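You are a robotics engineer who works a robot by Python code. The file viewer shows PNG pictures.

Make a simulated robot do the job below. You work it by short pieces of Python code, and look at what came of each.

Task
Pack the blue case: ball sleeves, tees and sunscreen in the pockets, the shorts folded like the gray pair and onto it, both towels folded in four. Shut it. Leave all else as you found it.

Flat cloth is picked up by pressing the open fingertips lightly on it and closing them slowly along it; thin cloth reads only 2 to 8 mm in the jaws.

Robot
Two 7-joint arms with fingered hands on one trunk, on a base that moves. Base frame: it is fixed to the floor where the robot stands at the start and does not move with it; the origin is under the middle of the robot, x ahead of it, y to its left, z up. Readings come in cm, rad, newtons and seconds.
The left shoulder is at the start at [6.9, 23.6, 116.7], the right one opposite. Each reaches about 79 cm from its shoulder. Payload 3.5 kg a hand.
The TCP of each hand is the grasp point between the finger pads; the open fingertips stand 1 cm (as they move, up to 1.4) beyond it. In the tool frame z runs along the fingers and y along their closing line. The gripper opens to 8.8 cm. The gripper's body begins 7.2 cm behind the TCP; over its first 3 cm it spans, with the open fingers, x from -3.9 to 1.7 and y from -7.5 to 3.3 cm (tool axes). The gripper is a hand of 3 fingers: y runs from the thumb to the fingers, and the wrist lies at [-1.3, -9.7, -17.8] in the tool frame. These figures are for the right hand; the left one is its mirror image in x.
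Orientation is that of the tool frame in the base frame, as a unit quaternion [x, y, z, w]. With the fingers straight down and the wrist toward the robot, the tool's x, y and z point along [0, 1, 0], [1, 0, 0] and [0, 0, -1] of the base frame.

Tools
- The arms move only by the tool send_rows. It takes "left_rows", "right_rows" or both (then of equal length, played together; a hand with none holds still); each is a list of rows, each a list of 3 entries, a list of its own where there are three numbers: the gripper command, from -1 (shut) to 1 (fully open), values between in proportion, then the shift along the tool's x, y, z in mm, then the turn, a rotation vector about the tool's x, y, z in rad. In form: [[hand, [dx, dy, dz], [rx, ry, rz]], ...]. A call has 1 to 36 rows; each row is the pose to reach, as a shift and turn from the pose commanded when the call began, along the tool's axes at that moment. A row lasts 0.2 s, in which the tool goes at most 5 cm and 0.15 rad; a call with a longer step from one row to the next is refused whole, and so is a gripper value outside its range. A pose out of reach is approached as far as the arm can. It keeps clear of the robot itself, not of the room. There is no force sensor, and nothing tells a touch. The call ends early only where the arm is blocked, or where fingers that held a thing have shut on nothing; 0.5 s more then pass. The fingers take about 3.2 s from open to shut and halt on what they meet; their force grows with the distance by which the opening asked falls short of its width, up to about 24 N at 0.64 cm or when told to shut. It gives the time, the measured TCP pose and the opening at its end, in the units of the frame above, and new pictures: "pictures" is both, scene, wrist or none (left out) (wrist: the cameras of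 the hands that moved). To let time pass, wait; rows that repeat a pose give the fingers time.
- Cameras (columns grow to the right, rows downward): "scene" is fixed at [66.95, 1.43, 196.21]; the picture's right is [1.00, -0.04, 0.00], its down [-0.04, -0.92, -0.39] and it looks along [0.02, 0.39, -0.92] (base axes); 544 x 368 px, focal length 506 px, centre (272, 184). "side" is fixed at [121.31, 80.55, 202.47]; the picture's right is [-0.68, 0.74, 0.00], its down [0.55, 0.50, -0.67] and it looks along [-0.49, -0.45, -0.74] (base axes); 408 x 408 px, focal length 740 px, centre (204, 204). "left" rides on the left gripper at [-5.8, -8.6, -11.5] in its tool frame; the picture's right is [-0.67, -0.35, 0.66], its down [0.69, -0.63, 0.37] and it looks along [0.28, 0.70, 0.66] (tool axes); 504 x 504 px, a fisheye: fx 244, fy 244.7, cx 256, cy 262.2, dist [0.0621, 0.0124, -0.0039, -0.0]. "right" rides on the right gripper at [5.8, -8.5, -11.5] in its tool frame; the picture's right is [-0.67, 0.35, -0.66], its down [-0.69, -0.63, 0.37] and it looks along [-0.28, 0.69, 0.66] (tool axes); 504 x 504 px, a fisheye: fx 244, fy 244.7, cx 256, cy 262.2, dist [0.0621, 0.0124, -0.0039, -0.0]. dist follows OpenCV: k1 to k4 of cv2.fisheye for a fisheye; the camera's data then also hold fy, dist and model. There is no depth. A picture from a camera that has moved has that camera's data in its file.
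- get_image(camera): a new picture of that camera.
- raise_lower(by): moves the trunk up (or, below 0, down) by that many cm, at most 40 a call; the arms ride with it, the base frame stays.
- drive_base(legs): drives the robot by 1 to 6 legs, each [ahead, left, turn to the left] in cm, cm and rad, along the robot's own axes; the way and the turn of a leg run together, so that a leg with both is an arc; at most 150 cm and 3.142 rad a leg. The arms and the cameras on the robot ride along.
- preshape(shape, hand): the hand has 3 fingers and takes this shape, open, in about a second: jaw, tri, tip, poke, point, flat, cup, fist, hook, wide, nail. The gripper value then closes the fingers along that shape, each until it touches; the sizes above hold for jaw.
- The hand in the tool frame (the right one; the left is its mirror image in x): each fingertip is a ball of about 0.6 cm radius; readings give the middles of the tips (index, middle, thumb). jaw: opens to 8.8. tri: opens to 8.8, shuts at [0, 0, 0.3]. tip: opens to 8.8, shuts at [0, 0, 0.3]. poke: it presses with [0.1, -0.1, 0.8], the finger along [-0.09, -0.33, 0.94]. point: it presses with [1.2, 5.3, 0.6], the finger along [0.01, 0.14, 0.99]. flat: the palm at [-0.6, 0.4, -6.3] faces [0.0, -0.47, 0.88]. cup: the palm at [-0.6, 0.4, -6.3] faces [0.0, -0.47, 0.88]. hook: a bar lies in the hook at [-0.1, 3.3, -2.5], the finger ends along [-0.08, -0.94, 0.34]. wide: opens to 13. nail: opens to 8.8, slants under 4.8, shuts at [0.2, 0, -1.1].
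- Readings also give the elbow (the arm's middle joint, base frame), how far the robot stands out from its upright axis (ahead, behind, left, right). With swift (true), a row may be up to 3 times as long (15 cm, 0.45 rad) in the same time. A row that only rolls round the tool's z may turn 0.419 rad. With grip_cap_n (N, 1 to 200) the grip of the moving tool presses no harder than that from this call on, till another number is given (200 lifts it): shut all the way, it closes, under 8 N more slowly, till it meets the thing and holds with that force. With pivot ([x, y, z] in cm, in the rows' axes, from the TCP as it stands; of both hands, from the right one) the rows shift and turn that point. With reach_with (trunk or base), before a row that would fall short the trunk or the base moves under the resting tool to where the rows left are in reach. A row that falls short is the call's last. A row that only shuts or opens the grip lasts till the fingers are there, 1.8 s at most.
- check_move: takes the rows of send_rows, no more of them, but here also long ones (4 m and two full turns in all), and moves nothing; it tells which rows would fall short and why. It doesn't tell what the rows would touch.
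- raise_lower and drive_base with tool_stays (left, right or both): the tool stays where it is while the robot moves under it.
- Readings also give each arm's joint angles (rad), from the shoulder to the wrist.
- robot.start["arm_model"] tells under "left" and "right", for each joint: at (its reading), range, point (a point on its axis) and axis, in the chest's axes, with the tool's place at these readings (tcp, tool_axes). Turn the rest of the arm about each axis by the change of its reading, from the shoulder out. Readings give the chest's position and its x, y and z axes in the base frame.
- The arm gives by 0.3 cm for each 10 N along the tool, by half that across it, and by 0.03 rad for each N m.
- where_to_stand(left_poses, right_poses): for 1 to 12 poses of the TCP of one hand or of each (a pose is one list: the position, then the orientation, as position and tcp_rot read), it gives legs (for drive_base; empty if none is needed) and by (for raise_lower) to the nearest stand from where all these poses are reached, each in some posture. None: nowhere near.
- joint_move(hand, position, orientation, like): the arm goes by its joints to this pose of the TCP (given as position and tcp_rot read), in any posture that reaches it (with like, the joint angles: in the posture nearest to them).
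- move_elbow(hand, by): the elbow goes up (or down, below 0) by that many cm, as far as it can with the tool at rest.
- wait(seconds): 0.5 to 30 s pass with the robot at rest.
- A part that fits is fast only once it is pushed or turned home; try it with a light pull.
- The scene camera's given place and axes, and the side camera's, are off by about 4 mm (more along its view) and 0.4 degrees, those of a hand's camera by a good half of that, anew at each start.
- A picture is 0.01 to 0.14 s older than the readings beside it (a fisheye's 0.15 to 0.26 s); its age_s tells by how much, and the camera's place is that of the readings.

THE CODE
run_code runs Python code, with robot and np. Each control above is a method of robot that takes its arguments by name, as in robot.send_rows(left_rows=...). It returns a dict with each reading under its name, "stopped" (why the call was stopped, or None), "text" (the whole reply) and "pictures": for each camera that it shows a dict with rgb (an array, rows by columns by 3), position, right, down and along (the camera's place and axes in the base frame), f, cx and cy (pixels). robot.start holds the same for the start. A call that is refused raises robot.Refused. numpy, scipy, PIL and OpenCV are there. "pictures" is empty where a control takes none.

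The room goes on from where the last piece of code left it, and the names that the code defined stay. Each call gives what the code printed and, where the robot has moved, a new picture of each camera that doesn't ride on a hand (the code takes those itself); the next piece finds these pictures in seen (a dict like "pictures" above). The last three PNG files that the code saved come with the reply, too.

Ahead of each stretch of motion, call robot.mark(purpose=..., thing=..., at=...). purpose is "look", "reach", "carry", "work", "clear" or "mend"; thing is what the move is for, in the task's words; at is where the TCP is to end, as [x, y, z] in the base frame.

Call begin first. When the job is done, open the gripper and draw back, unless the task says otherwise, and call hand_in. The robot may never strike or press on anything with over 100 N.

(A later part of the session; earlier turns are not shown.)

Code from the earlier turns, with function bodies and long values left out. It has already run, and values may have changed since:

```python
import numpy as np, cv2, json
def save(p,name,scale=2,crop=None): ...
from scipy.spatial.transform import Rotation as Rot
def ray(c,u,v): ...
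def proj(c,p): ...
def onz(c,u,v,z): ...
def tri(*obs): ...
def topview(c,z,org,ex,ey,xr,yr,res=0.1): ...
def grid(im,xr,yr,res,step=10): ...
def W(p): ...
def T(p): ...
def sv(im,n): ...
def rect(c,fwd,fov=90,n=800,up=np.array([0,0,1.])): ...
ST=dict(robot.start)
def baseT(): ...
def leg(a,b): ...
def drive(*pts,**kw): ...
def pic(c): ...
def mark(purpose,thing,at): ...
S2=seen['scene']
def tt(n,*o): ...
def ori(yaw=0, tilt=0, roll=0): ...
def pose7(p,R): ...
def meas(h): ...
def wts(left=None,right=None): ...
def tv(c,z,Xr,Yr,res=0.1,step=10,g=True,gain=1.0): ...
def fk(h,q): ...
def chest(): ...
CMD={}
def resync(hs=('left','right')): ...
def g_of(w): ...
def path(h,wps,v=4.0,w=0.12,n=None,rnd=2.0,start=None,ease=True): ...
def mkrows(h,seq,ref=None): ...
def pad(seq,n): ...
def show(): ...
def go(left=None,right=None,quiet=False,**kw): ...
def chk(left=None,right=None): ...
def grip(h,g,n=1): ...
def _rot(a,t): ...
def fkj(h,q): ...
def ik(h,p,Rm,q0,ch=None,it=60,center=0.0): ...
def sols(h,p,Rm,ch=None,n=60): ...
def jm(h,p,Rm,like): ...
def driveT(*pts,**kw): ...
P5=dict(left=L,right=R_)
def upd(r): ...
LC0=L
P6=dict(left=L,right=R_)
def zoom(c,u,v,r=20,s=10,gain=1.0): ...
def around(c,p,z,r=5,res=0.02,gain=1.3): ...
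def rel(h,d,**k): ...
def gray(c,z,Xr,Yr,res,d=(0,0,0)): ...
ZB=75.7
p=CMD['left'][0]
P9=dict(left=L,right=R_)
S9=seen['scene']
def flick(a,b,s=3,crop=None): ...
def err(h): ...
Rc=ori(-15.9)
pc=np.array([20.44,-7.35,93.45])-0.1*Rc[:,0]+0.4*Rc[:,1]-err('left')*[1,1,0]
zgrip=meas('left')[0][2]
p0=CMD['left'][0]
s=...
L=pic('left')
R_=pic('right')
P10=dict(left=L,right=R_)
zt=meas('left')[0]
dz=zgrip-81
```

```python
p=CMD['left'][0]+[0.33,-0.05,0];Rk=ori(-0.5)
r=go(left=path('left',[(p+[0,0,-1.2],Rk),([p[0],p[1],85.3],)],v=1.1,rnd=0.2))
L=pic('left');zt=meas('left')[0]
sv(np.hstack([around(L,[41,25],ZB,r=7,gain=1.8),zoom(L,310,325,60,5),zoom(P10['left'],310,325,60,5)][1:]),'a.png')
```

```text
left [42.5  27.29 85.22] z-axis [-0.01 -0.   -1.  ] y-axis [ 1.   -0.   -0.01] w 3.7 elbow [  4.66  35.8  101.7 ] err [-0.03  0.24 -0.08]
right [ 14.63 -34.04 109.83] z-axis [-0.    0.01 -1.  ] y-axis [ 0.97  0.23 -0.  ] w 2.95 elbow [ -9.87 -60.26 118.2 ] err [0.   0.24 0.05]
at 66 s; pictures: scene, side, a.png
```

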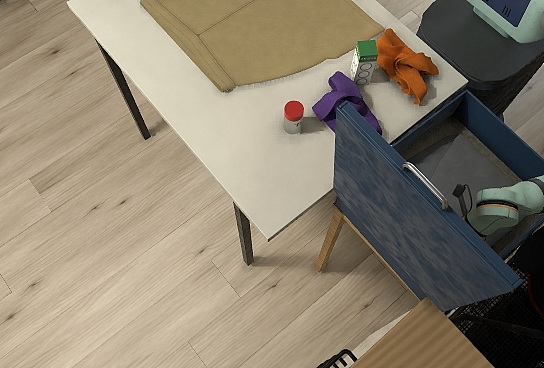

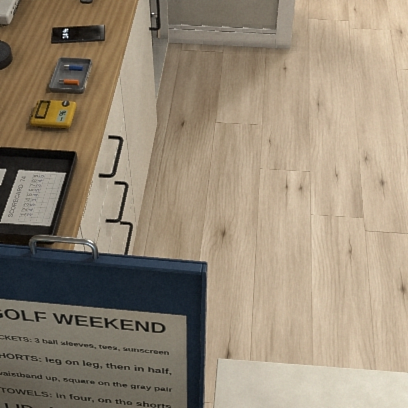

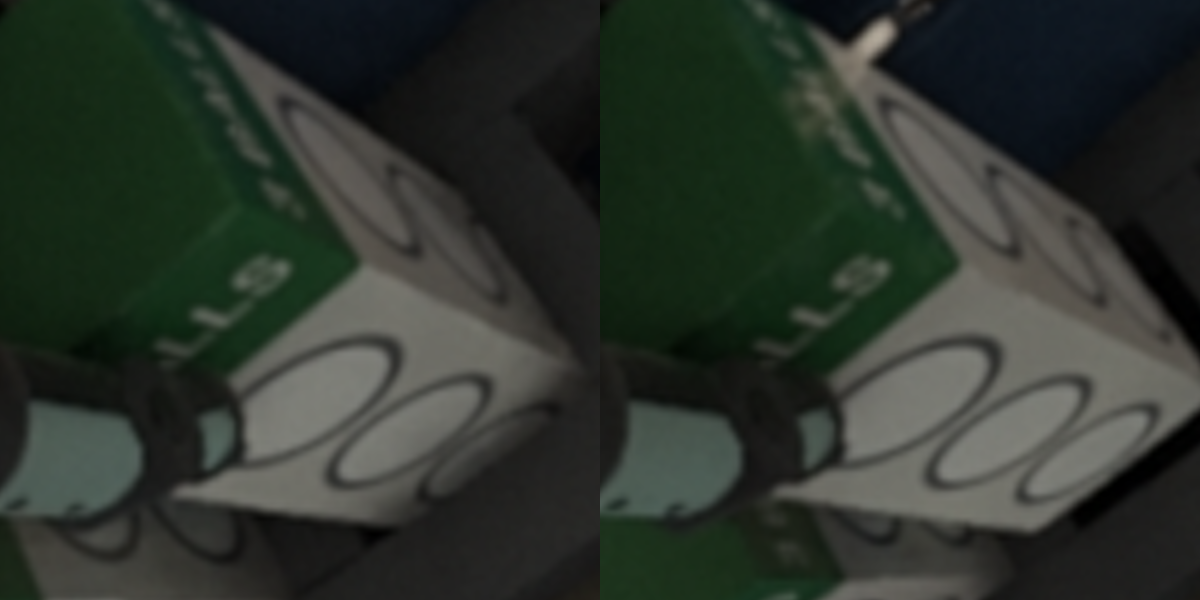

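```python
mark('clear','ball sleeve',[42,27,92])
r=go(left=grip('left',g_of(5.1),1),quiet=True);print(ST['left_width'],ST['left_fingertips'])
mark('reach','ball sleeve',[21,-19,93.5])
p=CMD['left'][0]
Rc=ori(-32.8);pc=np.array([20.92,-19.1,93.45])-0.1*Rc[:,0]+0.3*Rc[:,1]-np.array([0,0.2,0])
s=path('left',[(p+[-0.3,0,4],None,g_of(5.4),2.5),([37,19,96],None,g_of(6.5)),([24,-10,100],ori(-28),g_of(7.4)),(pc+[0,0,5],Rc,None,3)],v=4.5)
chk(left=s);r=go(left=s)
L=pic('left');R_=pic('right');P11=dict(left=L,right=R_)
sv(np.hstack([around(L,[21,-19],94.4,r=6),zoom(R_,100,85,50,6,1.5)]),'a.png')
```

```text
5.39 [[-0.5, 3.22, 0.41], [0.93, 3.04, 0.32], [0.0, -3.47, 0.33]]
every row is in reach
left fingertips at the last pose, as now bent (base frame): [[90.7, 79.5, 98.1], [90.9, 78.1, 98.2], [97.4, 79.5, 98.1]]
left [ 21.14 -19.36  98.46] z-axis [-0. -0. -1.] y-axis [ 0.84 -0.54  0.  ] w 7.48 elbow [ 14.4   15.22 110.6 ] err [0.02 0.19 0.01]
right [ 14.62 -34.12 109.81] z-axis [-0.    0.01 -1.  ] y-axis [ 0.97  0.23 -0.  ] w 2.95 elbow [ -9.87 -60.26 118.3 ] err [0.   0.15 0.03]
at 71 s; pictures: scene, side, a.png
```

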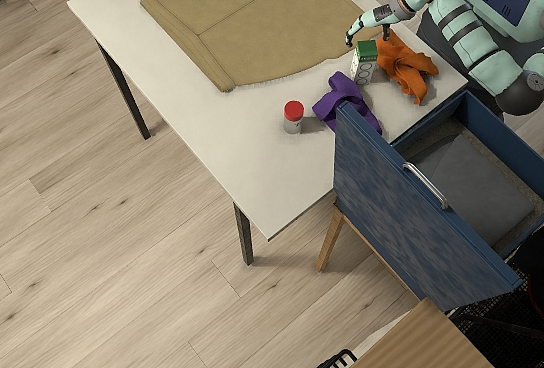

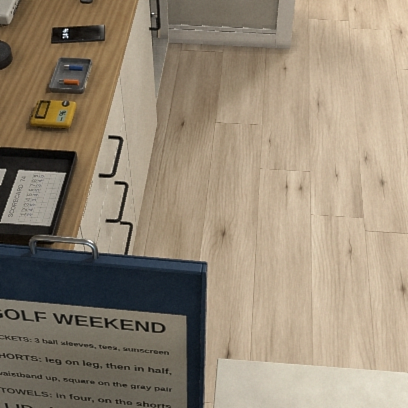

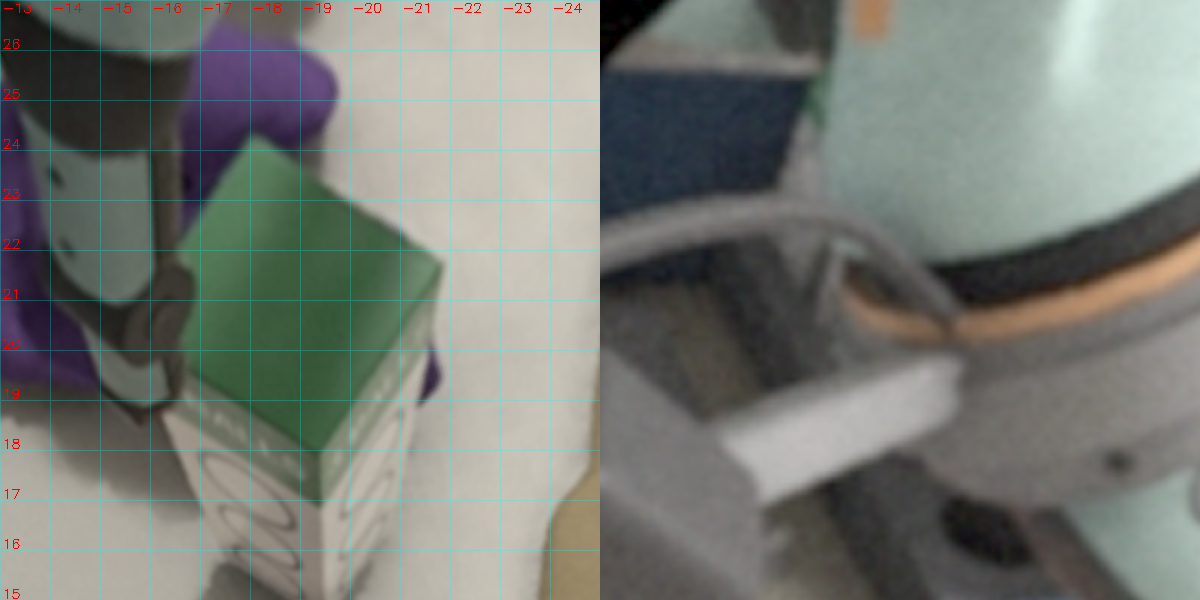

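```python
Rc=ori(-33.7);pc=np.array([21.1,-18.78,93.45])-0.1*Rc[:,0]+0.3*Rc[:,1]-err('left')*[1,1,0]
r=go(left=path('left',[(pc+[0,0,3],Rc,g_of(7.2)),(pc,Rc,g_of(6.6),2.0)],v=2.5),quiet=True)
r=go(left=grip('left',-1,2),grip_cap_n=14)
print(ST['left_fingertips']);zgrip=meas('left')[0][2]
mark('carry','ball sleeve',[42.4,20.5,85.2])
p0=CMD['left'][0]
s=path('left',[(p0+[0,0,5],None,None,2.5),([25,-9,101],ori(-22)),([38,15,99],ori(-1)),([42.35,20.25,94.5],ori(-0.7),None,3),([42.35,20.25,91],ori(-0.7),None,2)],v=4)
chk(left=s);r=go(left=s)
L=pic('left');R_=pic('right');P12=dict(left=L,right=R_)
zt=meas('left')[0];dz=zgrip-81;print(dz)
sv(np.hstack([around(L,[41,18],zt[2]-dz,r=8,gain=1.8),around(L,[41,18],ZB,r=8,gain=1.8)]),'a.png')
sv(zoom(R_,95,80,60,8,1.5),'b.png')
sv(tv(L,ZB,(34,48),(0,26),0.03,1,gain=1.8),'c.png')
```

```text
left [ 21.26 -18.95  93.4 ] z-axis [-0.  0. -1.] y-axis [ 0.83 -0.56 -0.  ] w 3.7 elbow [ 14.65  16.04 107.1 ] err [-0.02  0.27 -0.05]
right [ 14.61 -34.18 109.81] z-axis [-0.    0.01 -1.  ] y-axis [ 0.97  0.23 -0.  ] w 2.97 elbow [ -9.87 -60.26 118.3 ] err [-0.01  0.1   0.03]
[[-0.51, 2.02, 0.38], [0.95, 2.08, 0.44], [0.03, -3.03, 0.29]]
every row is in reach
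left fingertips at the last pose, as now bent (base frame): [[99.1, 33.9, 90.6], [99.9, 32.7, 90.5], [103.5, 36.6, 90.6]]
left [42.39 20.48 90.85] z-axis [-0. -0. -1.] y-axis [ 1.   -0.01 -0.  ] w 3.65 elbow [  6.68  34.01 104.2 ] err [ 0.04  0.23 -0.15]
right [ 14.62 -34.07 109.82] z-axis [-0.    0.01 -1.  ] y-axis [ 0.97  0.23 -0.  ] w 2.97 elbow [ -9.87 -60.26 118.2 ] err [-0.01  0.21  0.04]
12.400000000000006
at 81 s; pictures: scene, side, a.png, b.png, c.png
```

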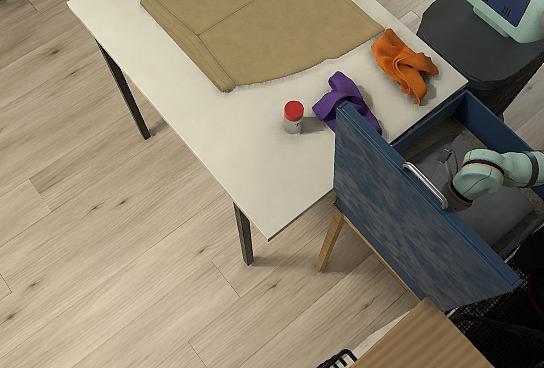

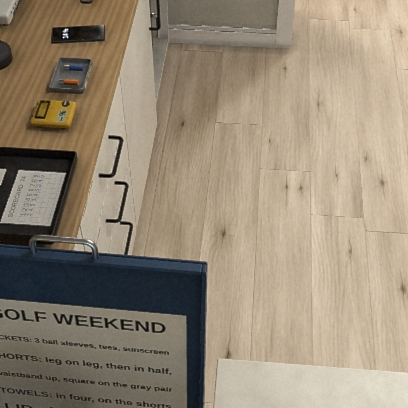

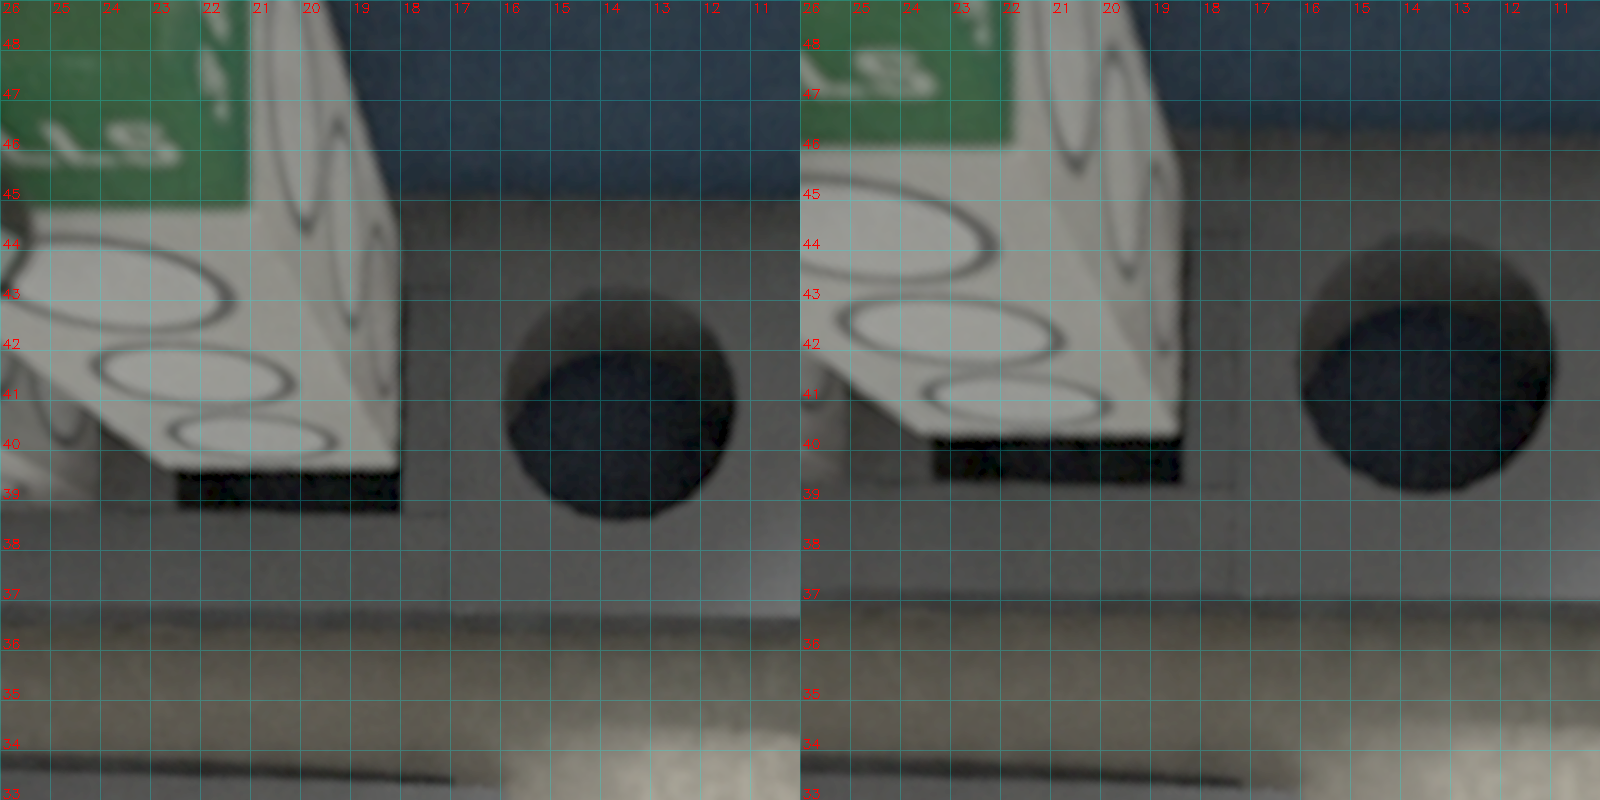

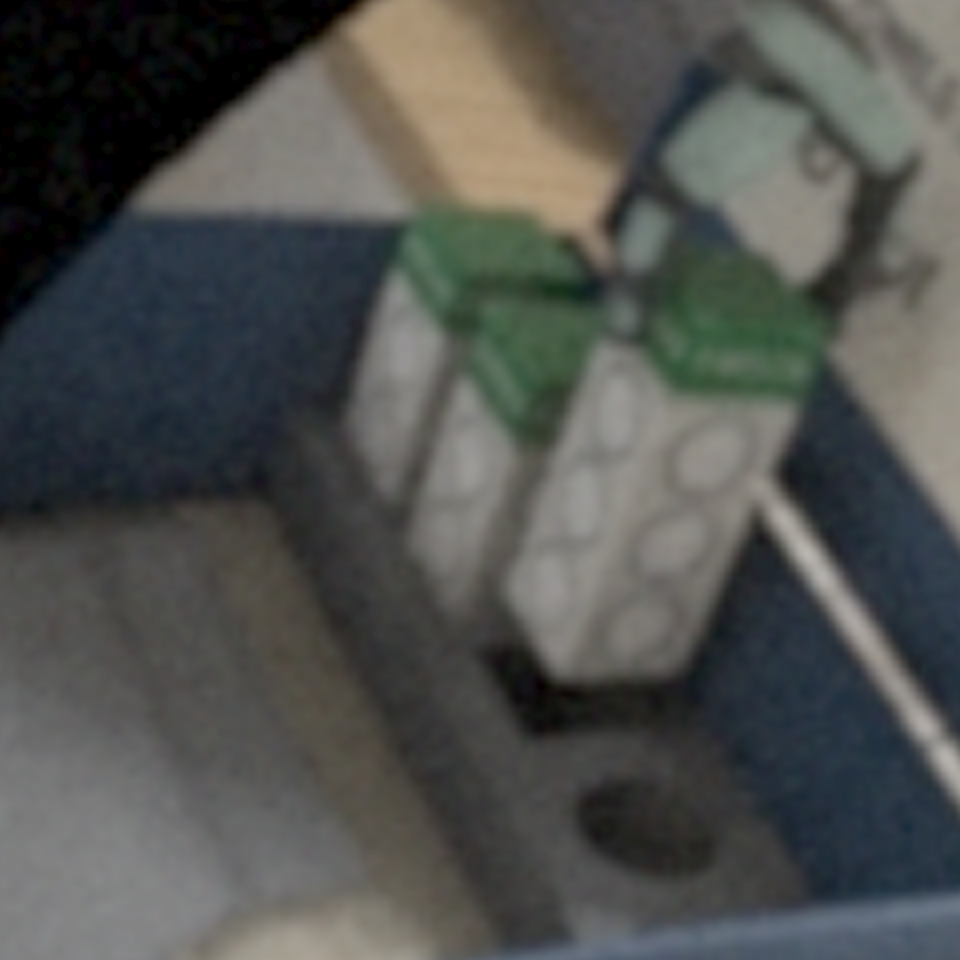

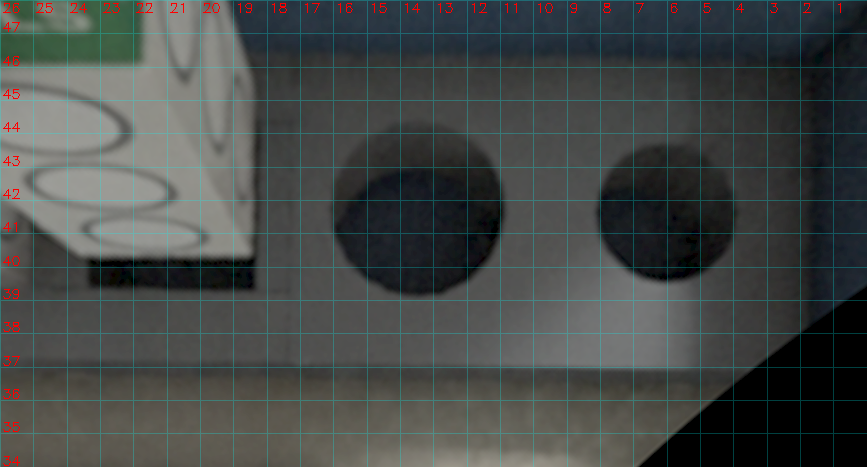

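```python
p=CMD['left'][0]+[-0.05,0.48,0];Rk=ori(-1.3)
r=go(left=path('left',[(p+[0,0,-1.2],Rk),([p[0],p[1],85.2],)],v=1.1,rnd=0.2))
L=pic('left');zt=meas('left')[0]
sv(np.hstack([zoom(L,310,325,70,5),zoom(P12['left'],310,325,70,5)]),'a.png')
Lj=P5['left']
sv(np.hstack([around(c,[44,-19.2],z,r=4.5) for c,z in((Lj,89.9),(LC0,89.9),(P9['left'],89.9),(LC0,81))]),'b.png')
```

```text
left [42.26 20.73 85.7 ] z-axis [-0. -0. -1.] y-axis [ 1.   -0.02  0.  ] w 3.63 elbow [  6.23  34.23 101.6 ] err [-0.04 -0.    0.5 ]
right [ 14.49 -34.22 109.82] z-axis [-0.    0.01 -1.  ] y-axis [0.97 0.23 0.  ] w 2.97 elbow [ -9.79 -60.32 118.2 ] err [-0.14  0.05  0.04]
at 82 s; pictures: scene, side, a.png, b.png
```

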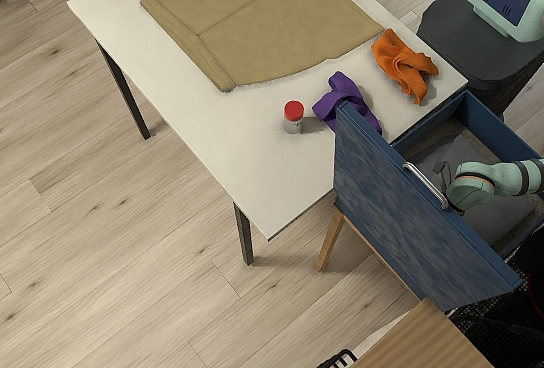

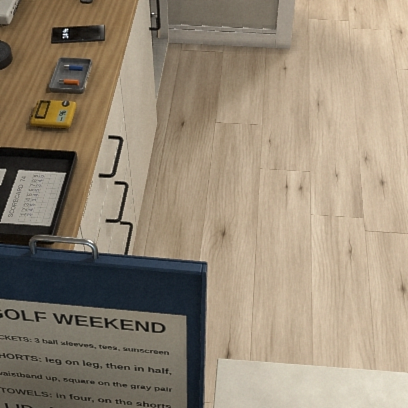

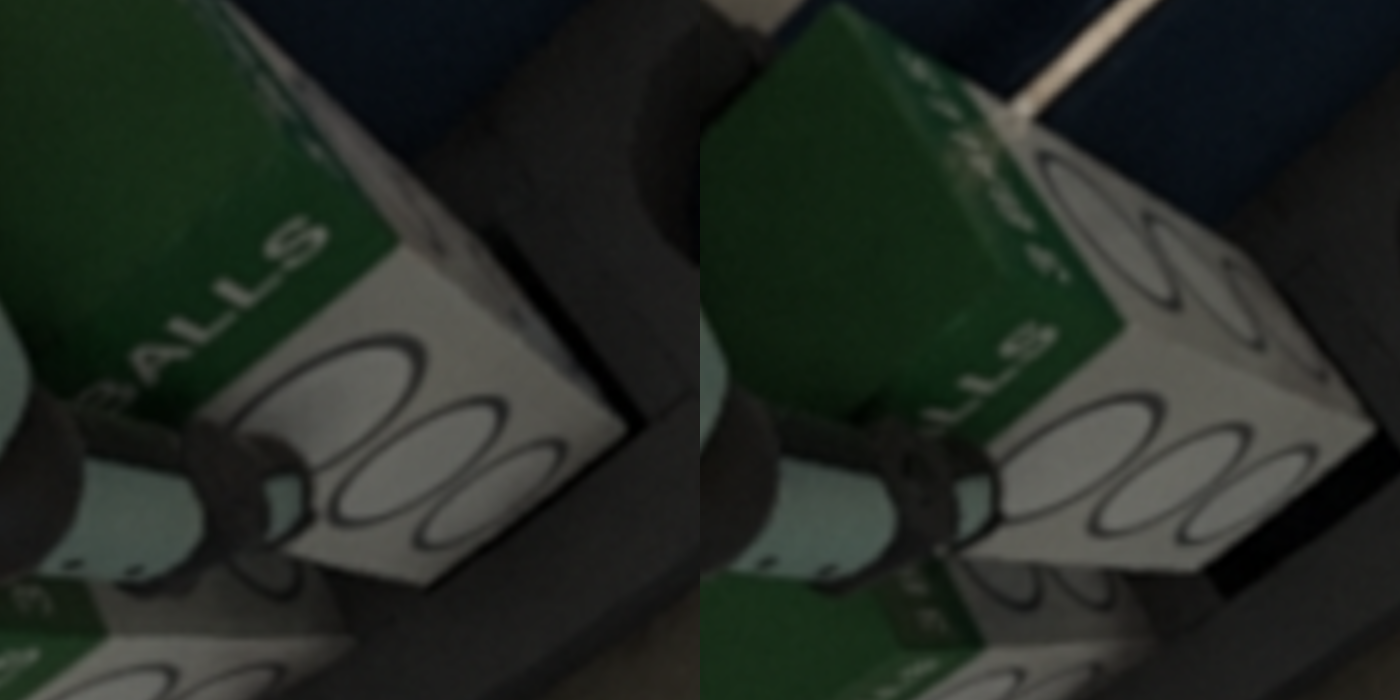

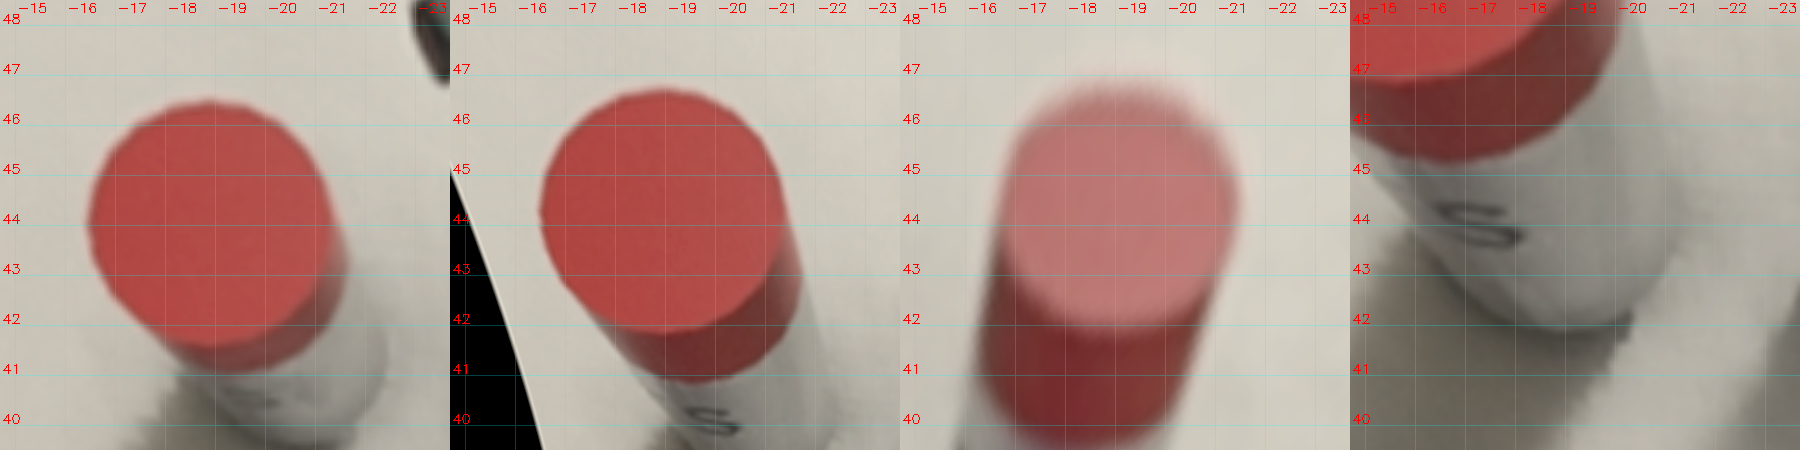

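```python
R_=pic('right');P13=dict(left=L,right=R_)
sv(np.hstack([around(L,[41,18],ZB,r=8,gain=2.0),zoom(R_,95,80,50,8,1.5)]),'a.png')
save(L,'b.png',2)
print(ST['left_fingertips'],T(L['position']),T(P12['left']['position']),baseT())
```

```text
[[-0.6, 1.93, 0.31], [1.02, 1.92, 0.28], [-0.06, -3.18, 0.19]] [33.54 15.11 97.26] [ 33.77  14.77 102.45] [-26.68 -10.06   0.  ]
at 82 s; pictures: a.png, b.png
```

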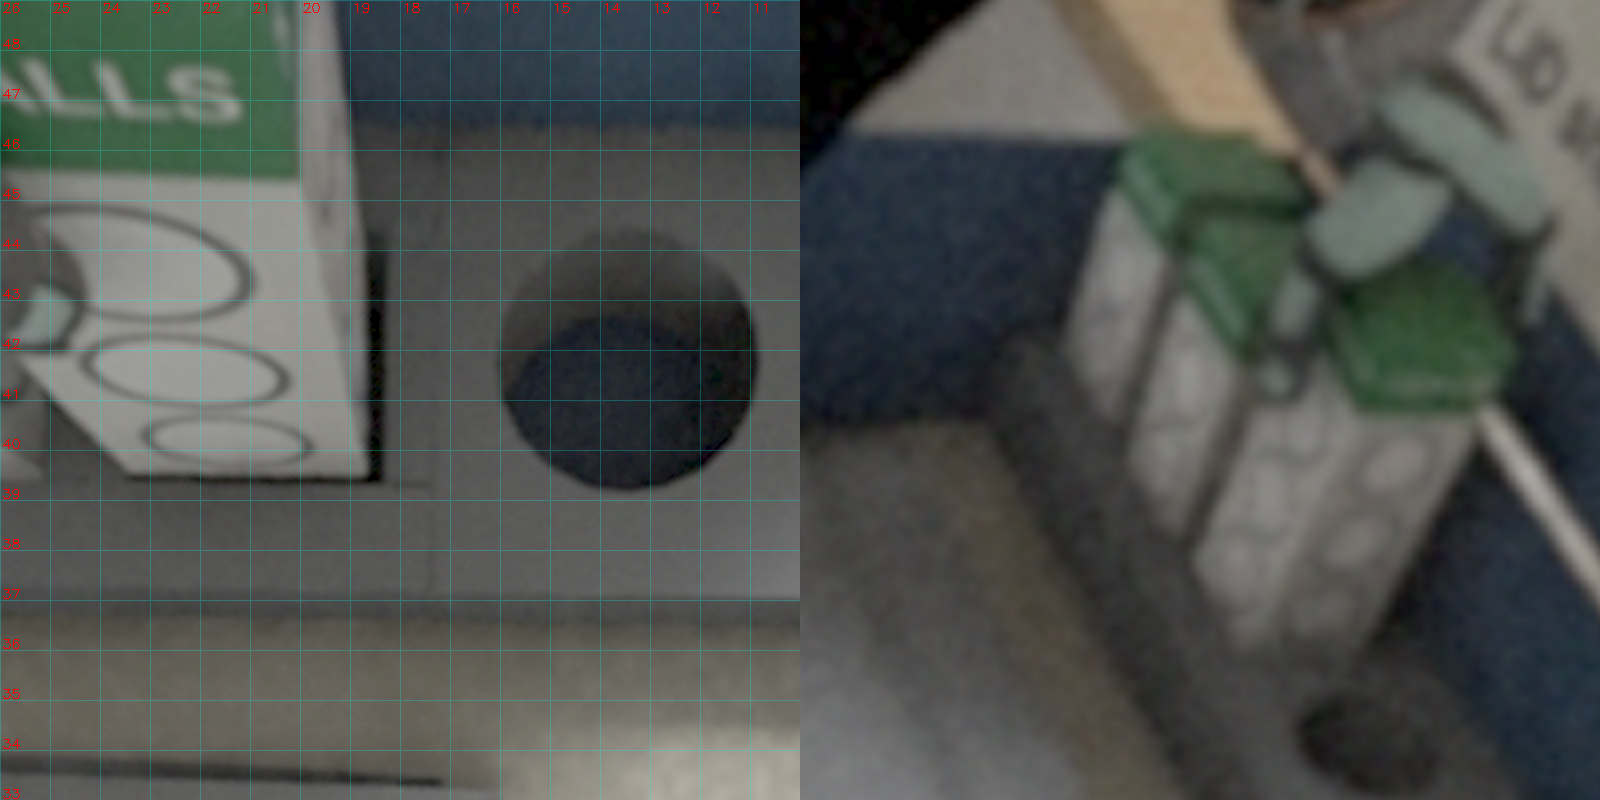

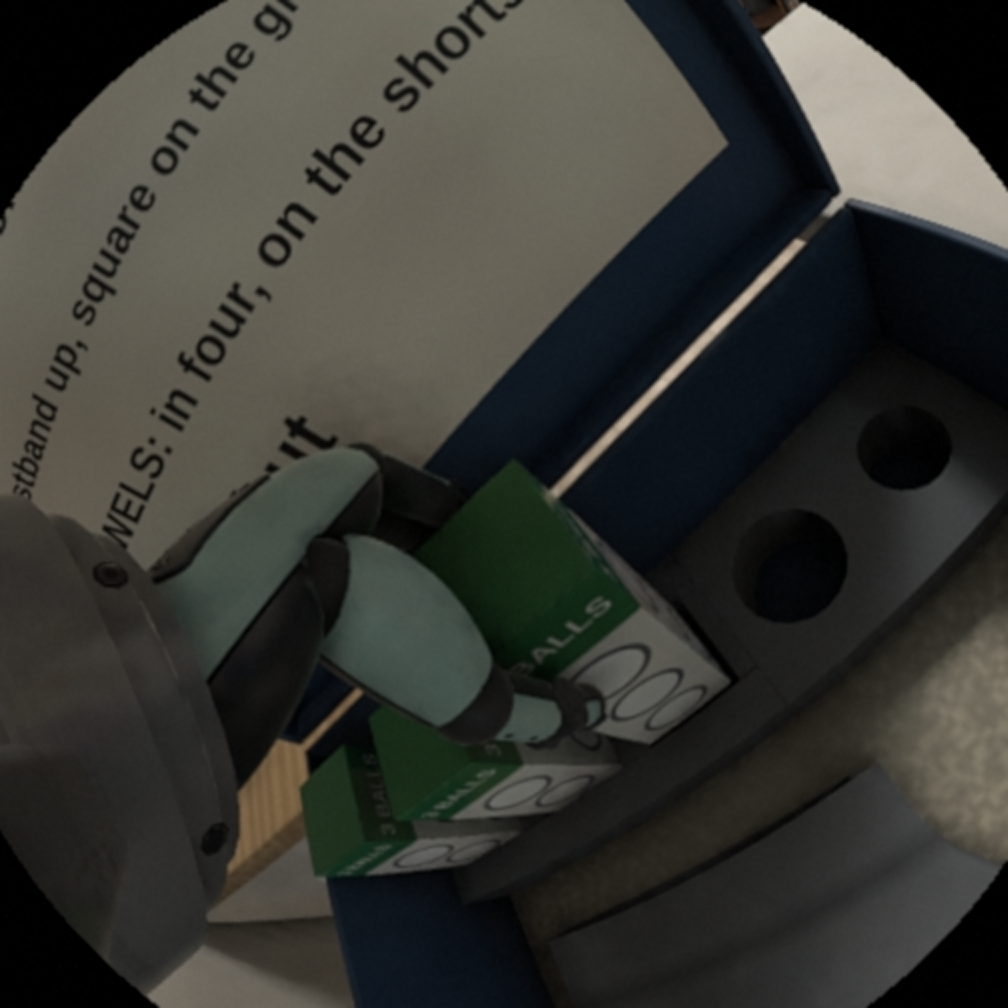

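```python
def rot_to(a,b):
    a=np.array(a,float)/np.linalg.norm(a);b=np.array(b,float)/np.linalg.norm(b);v=np.cross(a,b)
    return Rot.from_rotvec(v/np.linalg.norm(v)*np.arccos(a@b)).as_matrix()
mark('mend','ball sleeve',[42.7,21.6,83.5])
pm,Rm=meas('left');foot=np.array([41.9,21.07,75.45]);Q=rot_to([-0.042,-0.112,1],[0,0,1])
e0=np.array([0.04,0.23,-0.15])
pn=np.array([41.89,20.83,76.25])+Q@(pm-foot)-e0;Rn=Q@CMD['left'][1]
print(pn)
r=go(left=path('left',[(pm+[0,-0.1,0.6]-e0,),(pn,Rn)],v=0.6,w=0.05,rnd=0.1))
L=pic('left');R_=pic('right');P14=dict(left=L,right=R_)
sv(np.hstack([around(L,[41,19],ZB,r=8,gain=2.0),zoom(R_,95,80,50,8,1.5)]),'a.png')
print(T(L['position']))
```

```text
[42.64 21.4  86.6 ]
left [42.58 21.65 86.52] z-axis [-0.04 -0.12 -0.99] y-axis [ 1.   -0.03 -0.04] w 3.56 elbow [  6.21  34.37 101.9 ] err [-0.05  0.25 -0.08]
right [ 14.61 -34.04 109.85] z-axis [-0.    0.01 -1.  ] y-axis [ 0.97  0.23 -0.  ] w 2.97 elbow [ -9.87 -60.26 118.2 ] err [-0.01  0.23  0.07]
[34.41 17.35 99.02]
at 84 s; pictures: scene, side, a.png
```

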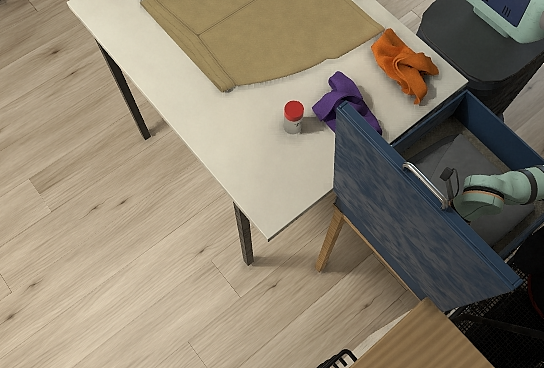

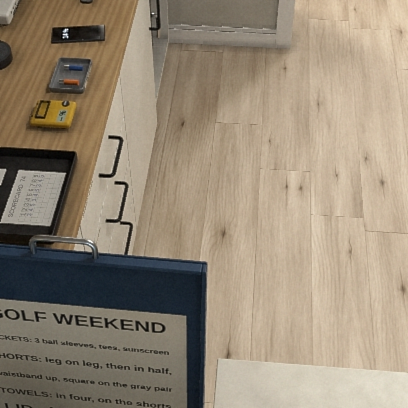

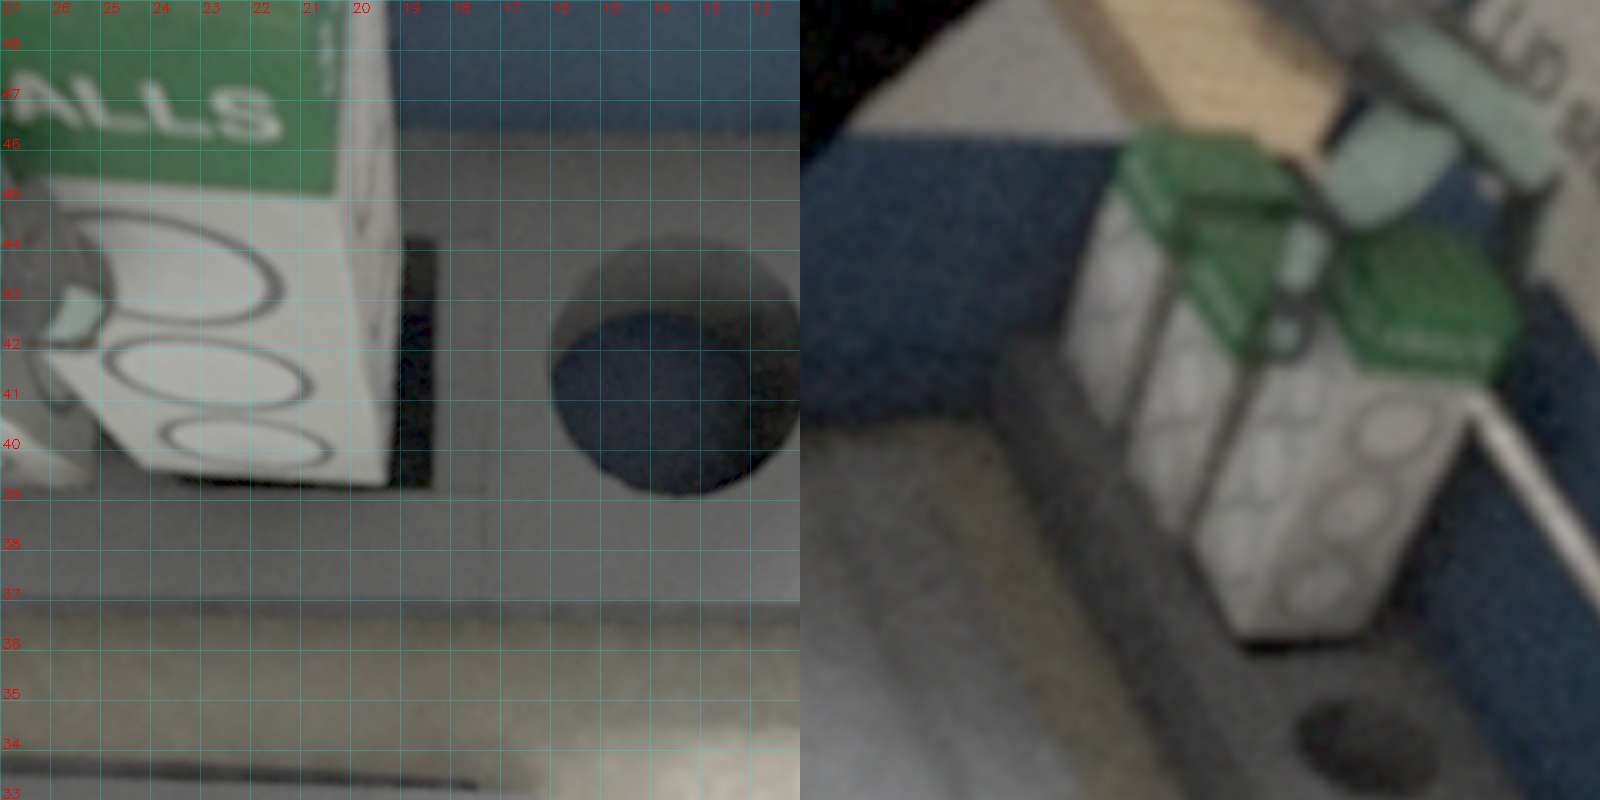

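```python
pm,Rm=meas('left');foot=np.array([41.74,21.47,76.05]);Q=Rot.from_euler('z',2.2,degrees=True).as_matrix()@rot_to([0.028,-0.036,1],[0,0,1])
e0=err('left')
pn=np.array([41.78,20.82,76.3])+Q@(pm-foot)-e0;Rn=Q@CMD['left'][1]
r=go(left=path('left',[(CMD['left'][0]+[0,0,0.3],),(pn,Rn)],v=0.5,w=0.05,rnd=0.1))
L=pic('left');R_=pic('right');P15=dict(left=L,right=R_)
sv(np.hstack([around(L,[41,19],ZB,r=8,gain=2.0),zoom(R_,95,80,50,8,1.5)]),'a.png')
print(T(L['position']))
```

```text
left [42.34 21.32 86.79] z-axis [-0.01 -0.15 -0.99] y-axis [ 1.    0.01 -0.01] w 3.56 elbow [  5.56  34.99 101.8 ] err [-0.03  0.18 -0.07]
right [ 14.61 -34.05 109.84] z-axis [-0.    0.01 -1.  ] y-axis [ 0.97  0.23 -0.  ] w 2.97 elbow [ -9.87 -60.26 118.2 ] err [-0.01  0.22  0.06]
[33.96 17.12 99.18]
at 85 s; pictures: scene, side, a.png
```

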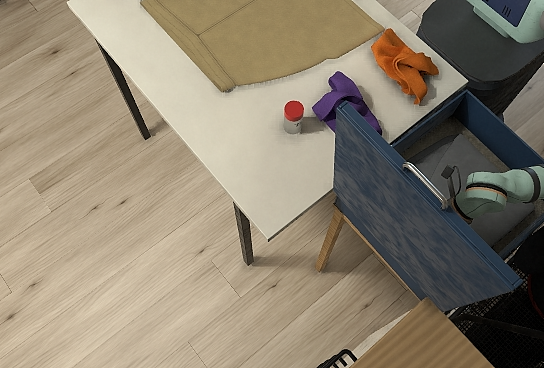

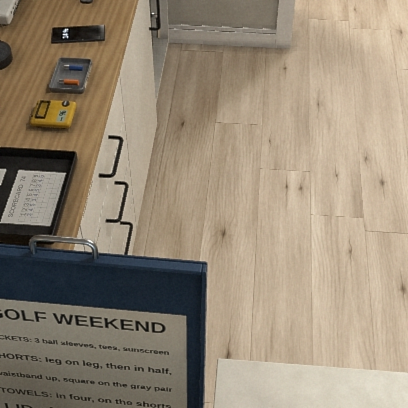

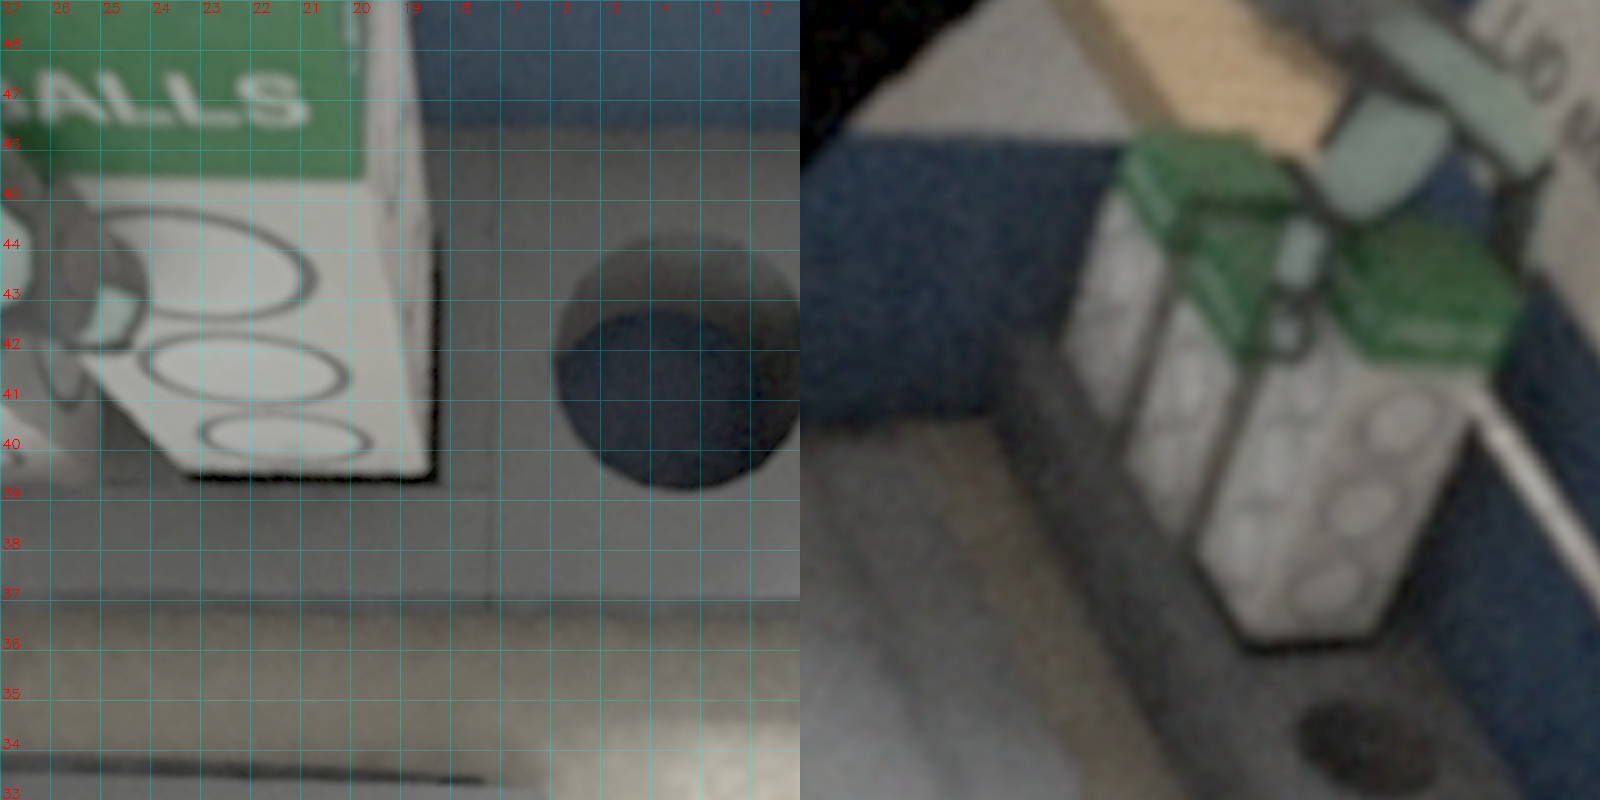

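```python
mark('carry','ball sleeve',[42.4,21.3,85])
p=CMD['left'][0]+[0.09,-0.03,0]
r=go(left=path('left',[(p+[0,0,-0.3],),([p[0],p[1],85.0],)],v=0.6,rnd=0.1))
L=pic('left');R_=pic('right')
sv(np.hstack([zoom(L,310,325,70,5,1.4),zoom(P15['left'],310,325,70,5,1.4)]),'a.png')
```

```text
left [42.42 21.35 84.9 ] z-axis [-0.01 -0.15 -0.99] y-axis [ 1.    0.01 -0.01] w 3.56 elbow [  5.5   34.91 100.9 ] err [-0.04  0.23 -0.1 ]
right [ 14.61 -34.05 109.83] z-axis [-0.    0.01 -1.  ] y-axis [ 0.97  0.23 -0.  ] w 2.97 elbow [ -9.87 -60.26 118.2 ] err [-0.01  0.22  0.05]
at 86 s; pictures: scene, side, a.png
```

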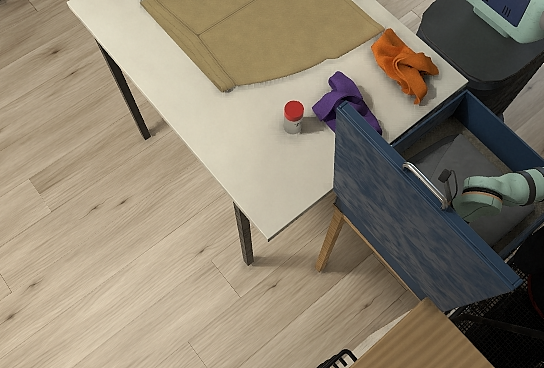

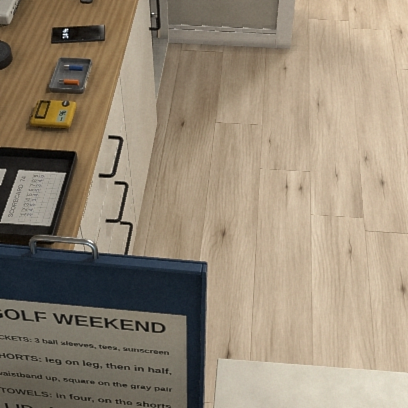

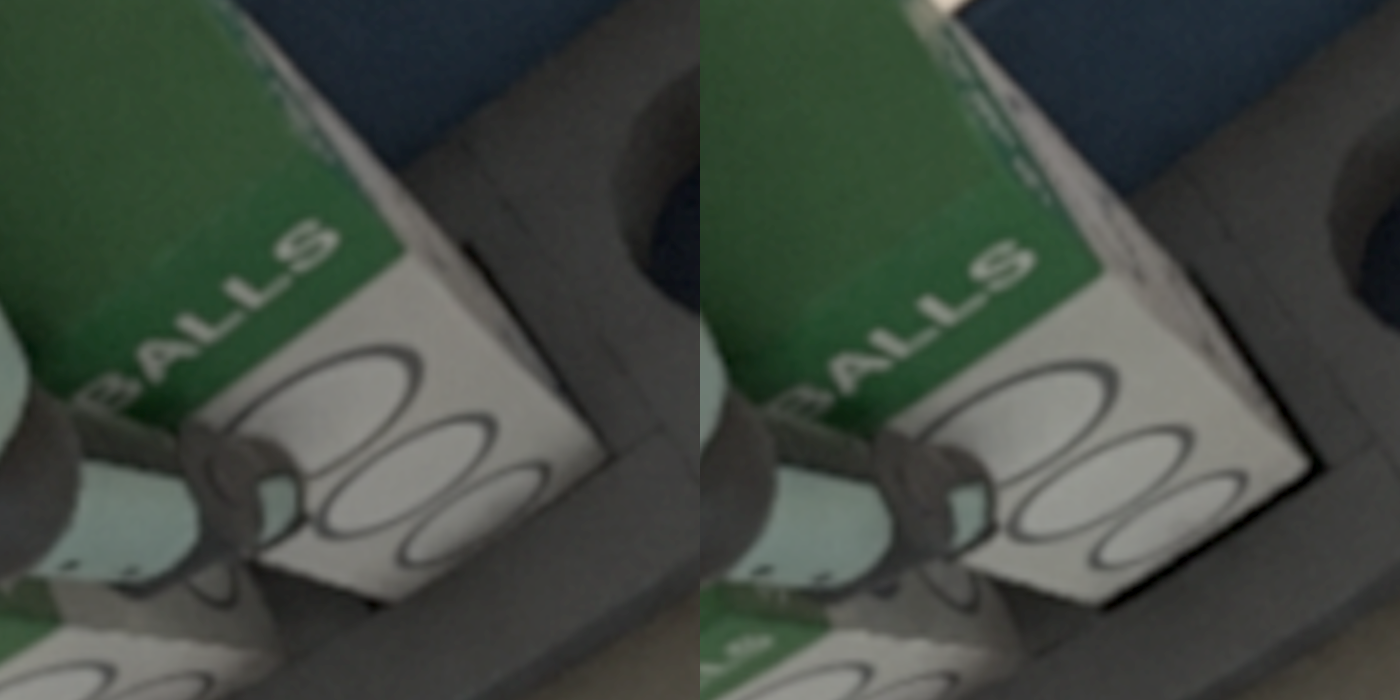

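```python
mark('clear','ball sleeve',[42,21,92])
r=go(left=grip('left',g_of(5.0),2));print(ST['left_width'],ST['left_fingertips'])
L=pic('left');R_=pic('right')
sv(np.hstack([zoom(L,290,325,100,4,1.4),zoom(R_,95,80,50,8,1.5)]),'a.png')
```

```text
left [42.37 21.36 84.94] z-axis [-0.01 -0.15 -0.99] y-axis [ 1.    0.01 -0.01] w 5.1 elbow [  5.57  34.85 100.9 ] err [-0.08  0.24 -0.06]
right [ 14.59 -34.06 109.83] z-axis [-0.    0.01 -1.  ] y-axis [ 0.97  0.23 -0.  ] w 2.95 elbow [ -9.79 -60.32 118.2 ] err [-0.03  0.21  0.05]
5.1 [[-0.55, 3.14, 0.41], [0.85, 3.05, 0.32], [-0.1, -3.15, 0.25]]
at 88 s; pictures: scene, side, a.png
```

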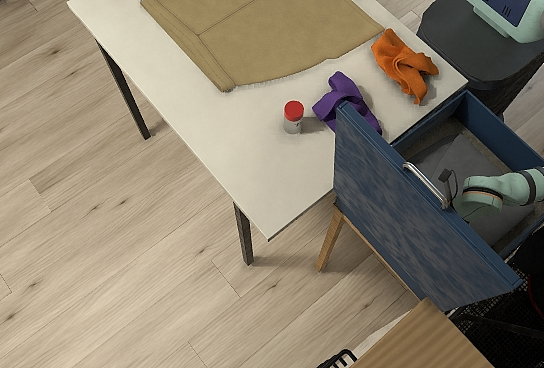

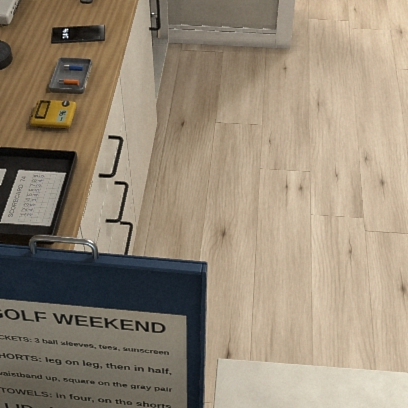

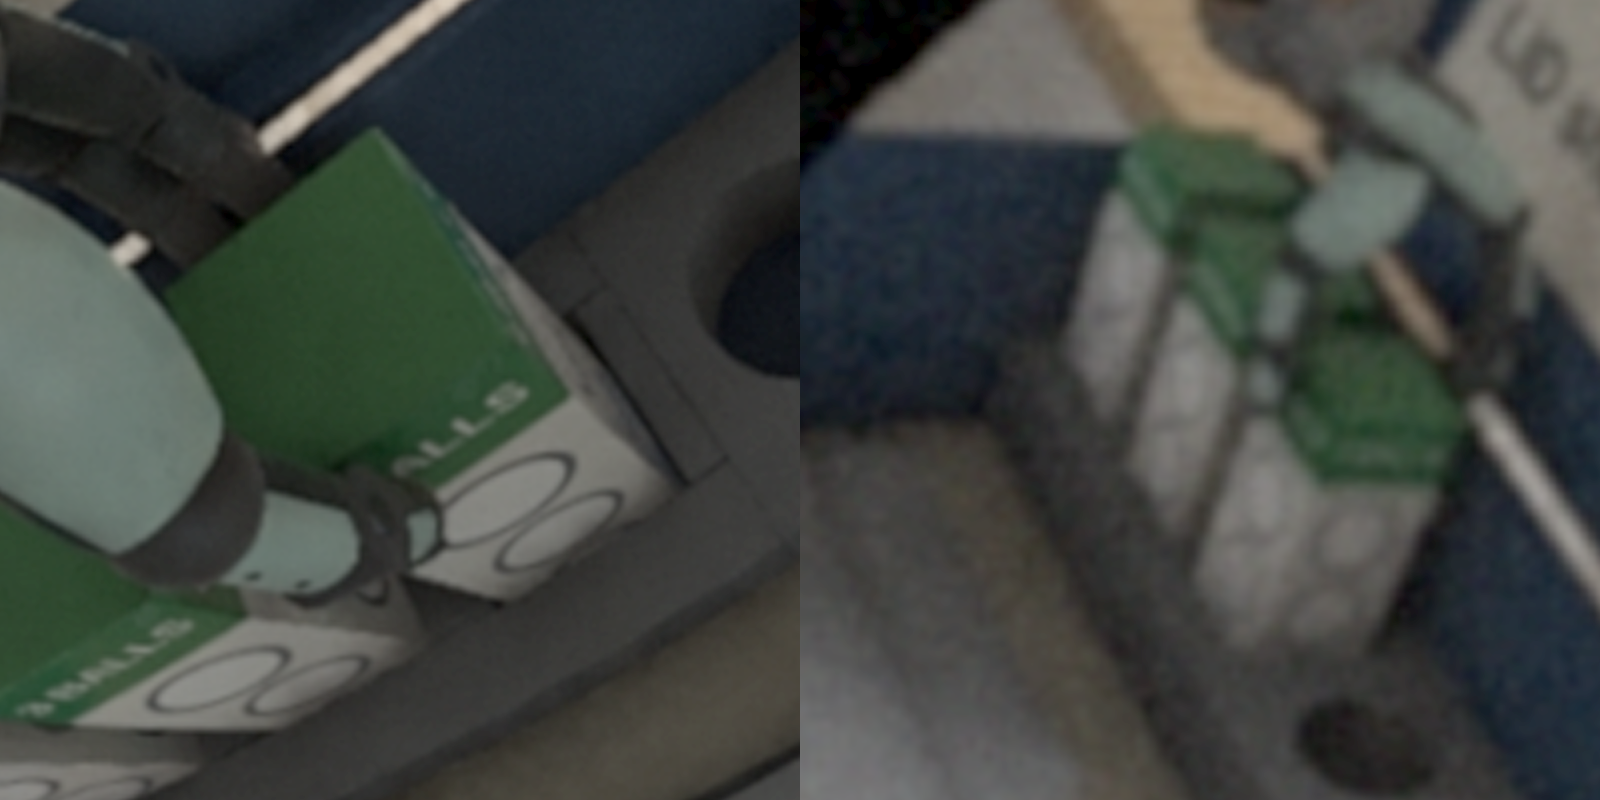

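```python
ZT=81.6;ZB=76.9
mark('reach','tees',[44.3,-19,89.7])
p=CMD['left'][0]
s=path('left',[(p+[-0.3,0.3,4],None,g_of(5.3),2.5),([39.5,12,95.5],ori(-15),g_of(6.5)),([39.5,-1,97],ori(-38),g_of(7.4)),([43.8,-9.2,96.5],ori(-50),None,3)],v=4.5)
chk(left=s);r=go(left=s)
r=driveT((-26.4,-20,0));show()
L=pic('left');R_=pic('right');P16=dict(left=L,right=R_)
sv(np.hstack([around(L,[44,-19.2],90.2,r=5),around(L,[44,-19.2],ZT,r=5),around(LC0,[44,-19.2],90.2,r=5)]),'a.png')
save(r['pictures']['scene'],'b.png',7,crop=(380,0,544,140))
print(T(L['position']))
```

```text
every row is in reach
left fingertips at the last pose, as now bent (base frame): [[79.2, 58.6, 96.1], [79.0, 57.1, 96.2], [85.2, 56.6, 96.3]]
left [43.78 -9.01 96.48] z-axis [-0.  0. -1.] y-axis [ 0.64 -0.77 -0.  ] w 7.55 elbow [ 14.78  14.06 106.6 ] err [-0.02  0.19 -0.02]
right [ 14.6  -34.18 109.81] z-axis [-0.    0.01 -1.  ] y-axis [ 0.97  0.23 -0.  ] w 2.95 elbow [ -9.87 -60.26 118.2 ] err [-0.02  0.09  0.03]
base [-26.91 -19.95] -0.3
left [ 43.98 -19.02  96.48] z-axis [-0.  0. -1.] y-axis [ 0.64 -0.77 -0.  ] w 7.55 elbow [ 15.    4.1 106.6] err [0. 0. 0.]
right [ 14.72 -44.14 109.82] z-axis [-0.    0.01 -1.  ] y-axis [ 0.97  0.23 -0.  ] w 2.95 elbow [ -9.79 -70.24 118.2 ] err [0. 0. 0.]
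[ 34.01 -16.25 108.06]
at 93 s; pictures: scene, side, a.png, b.png
```

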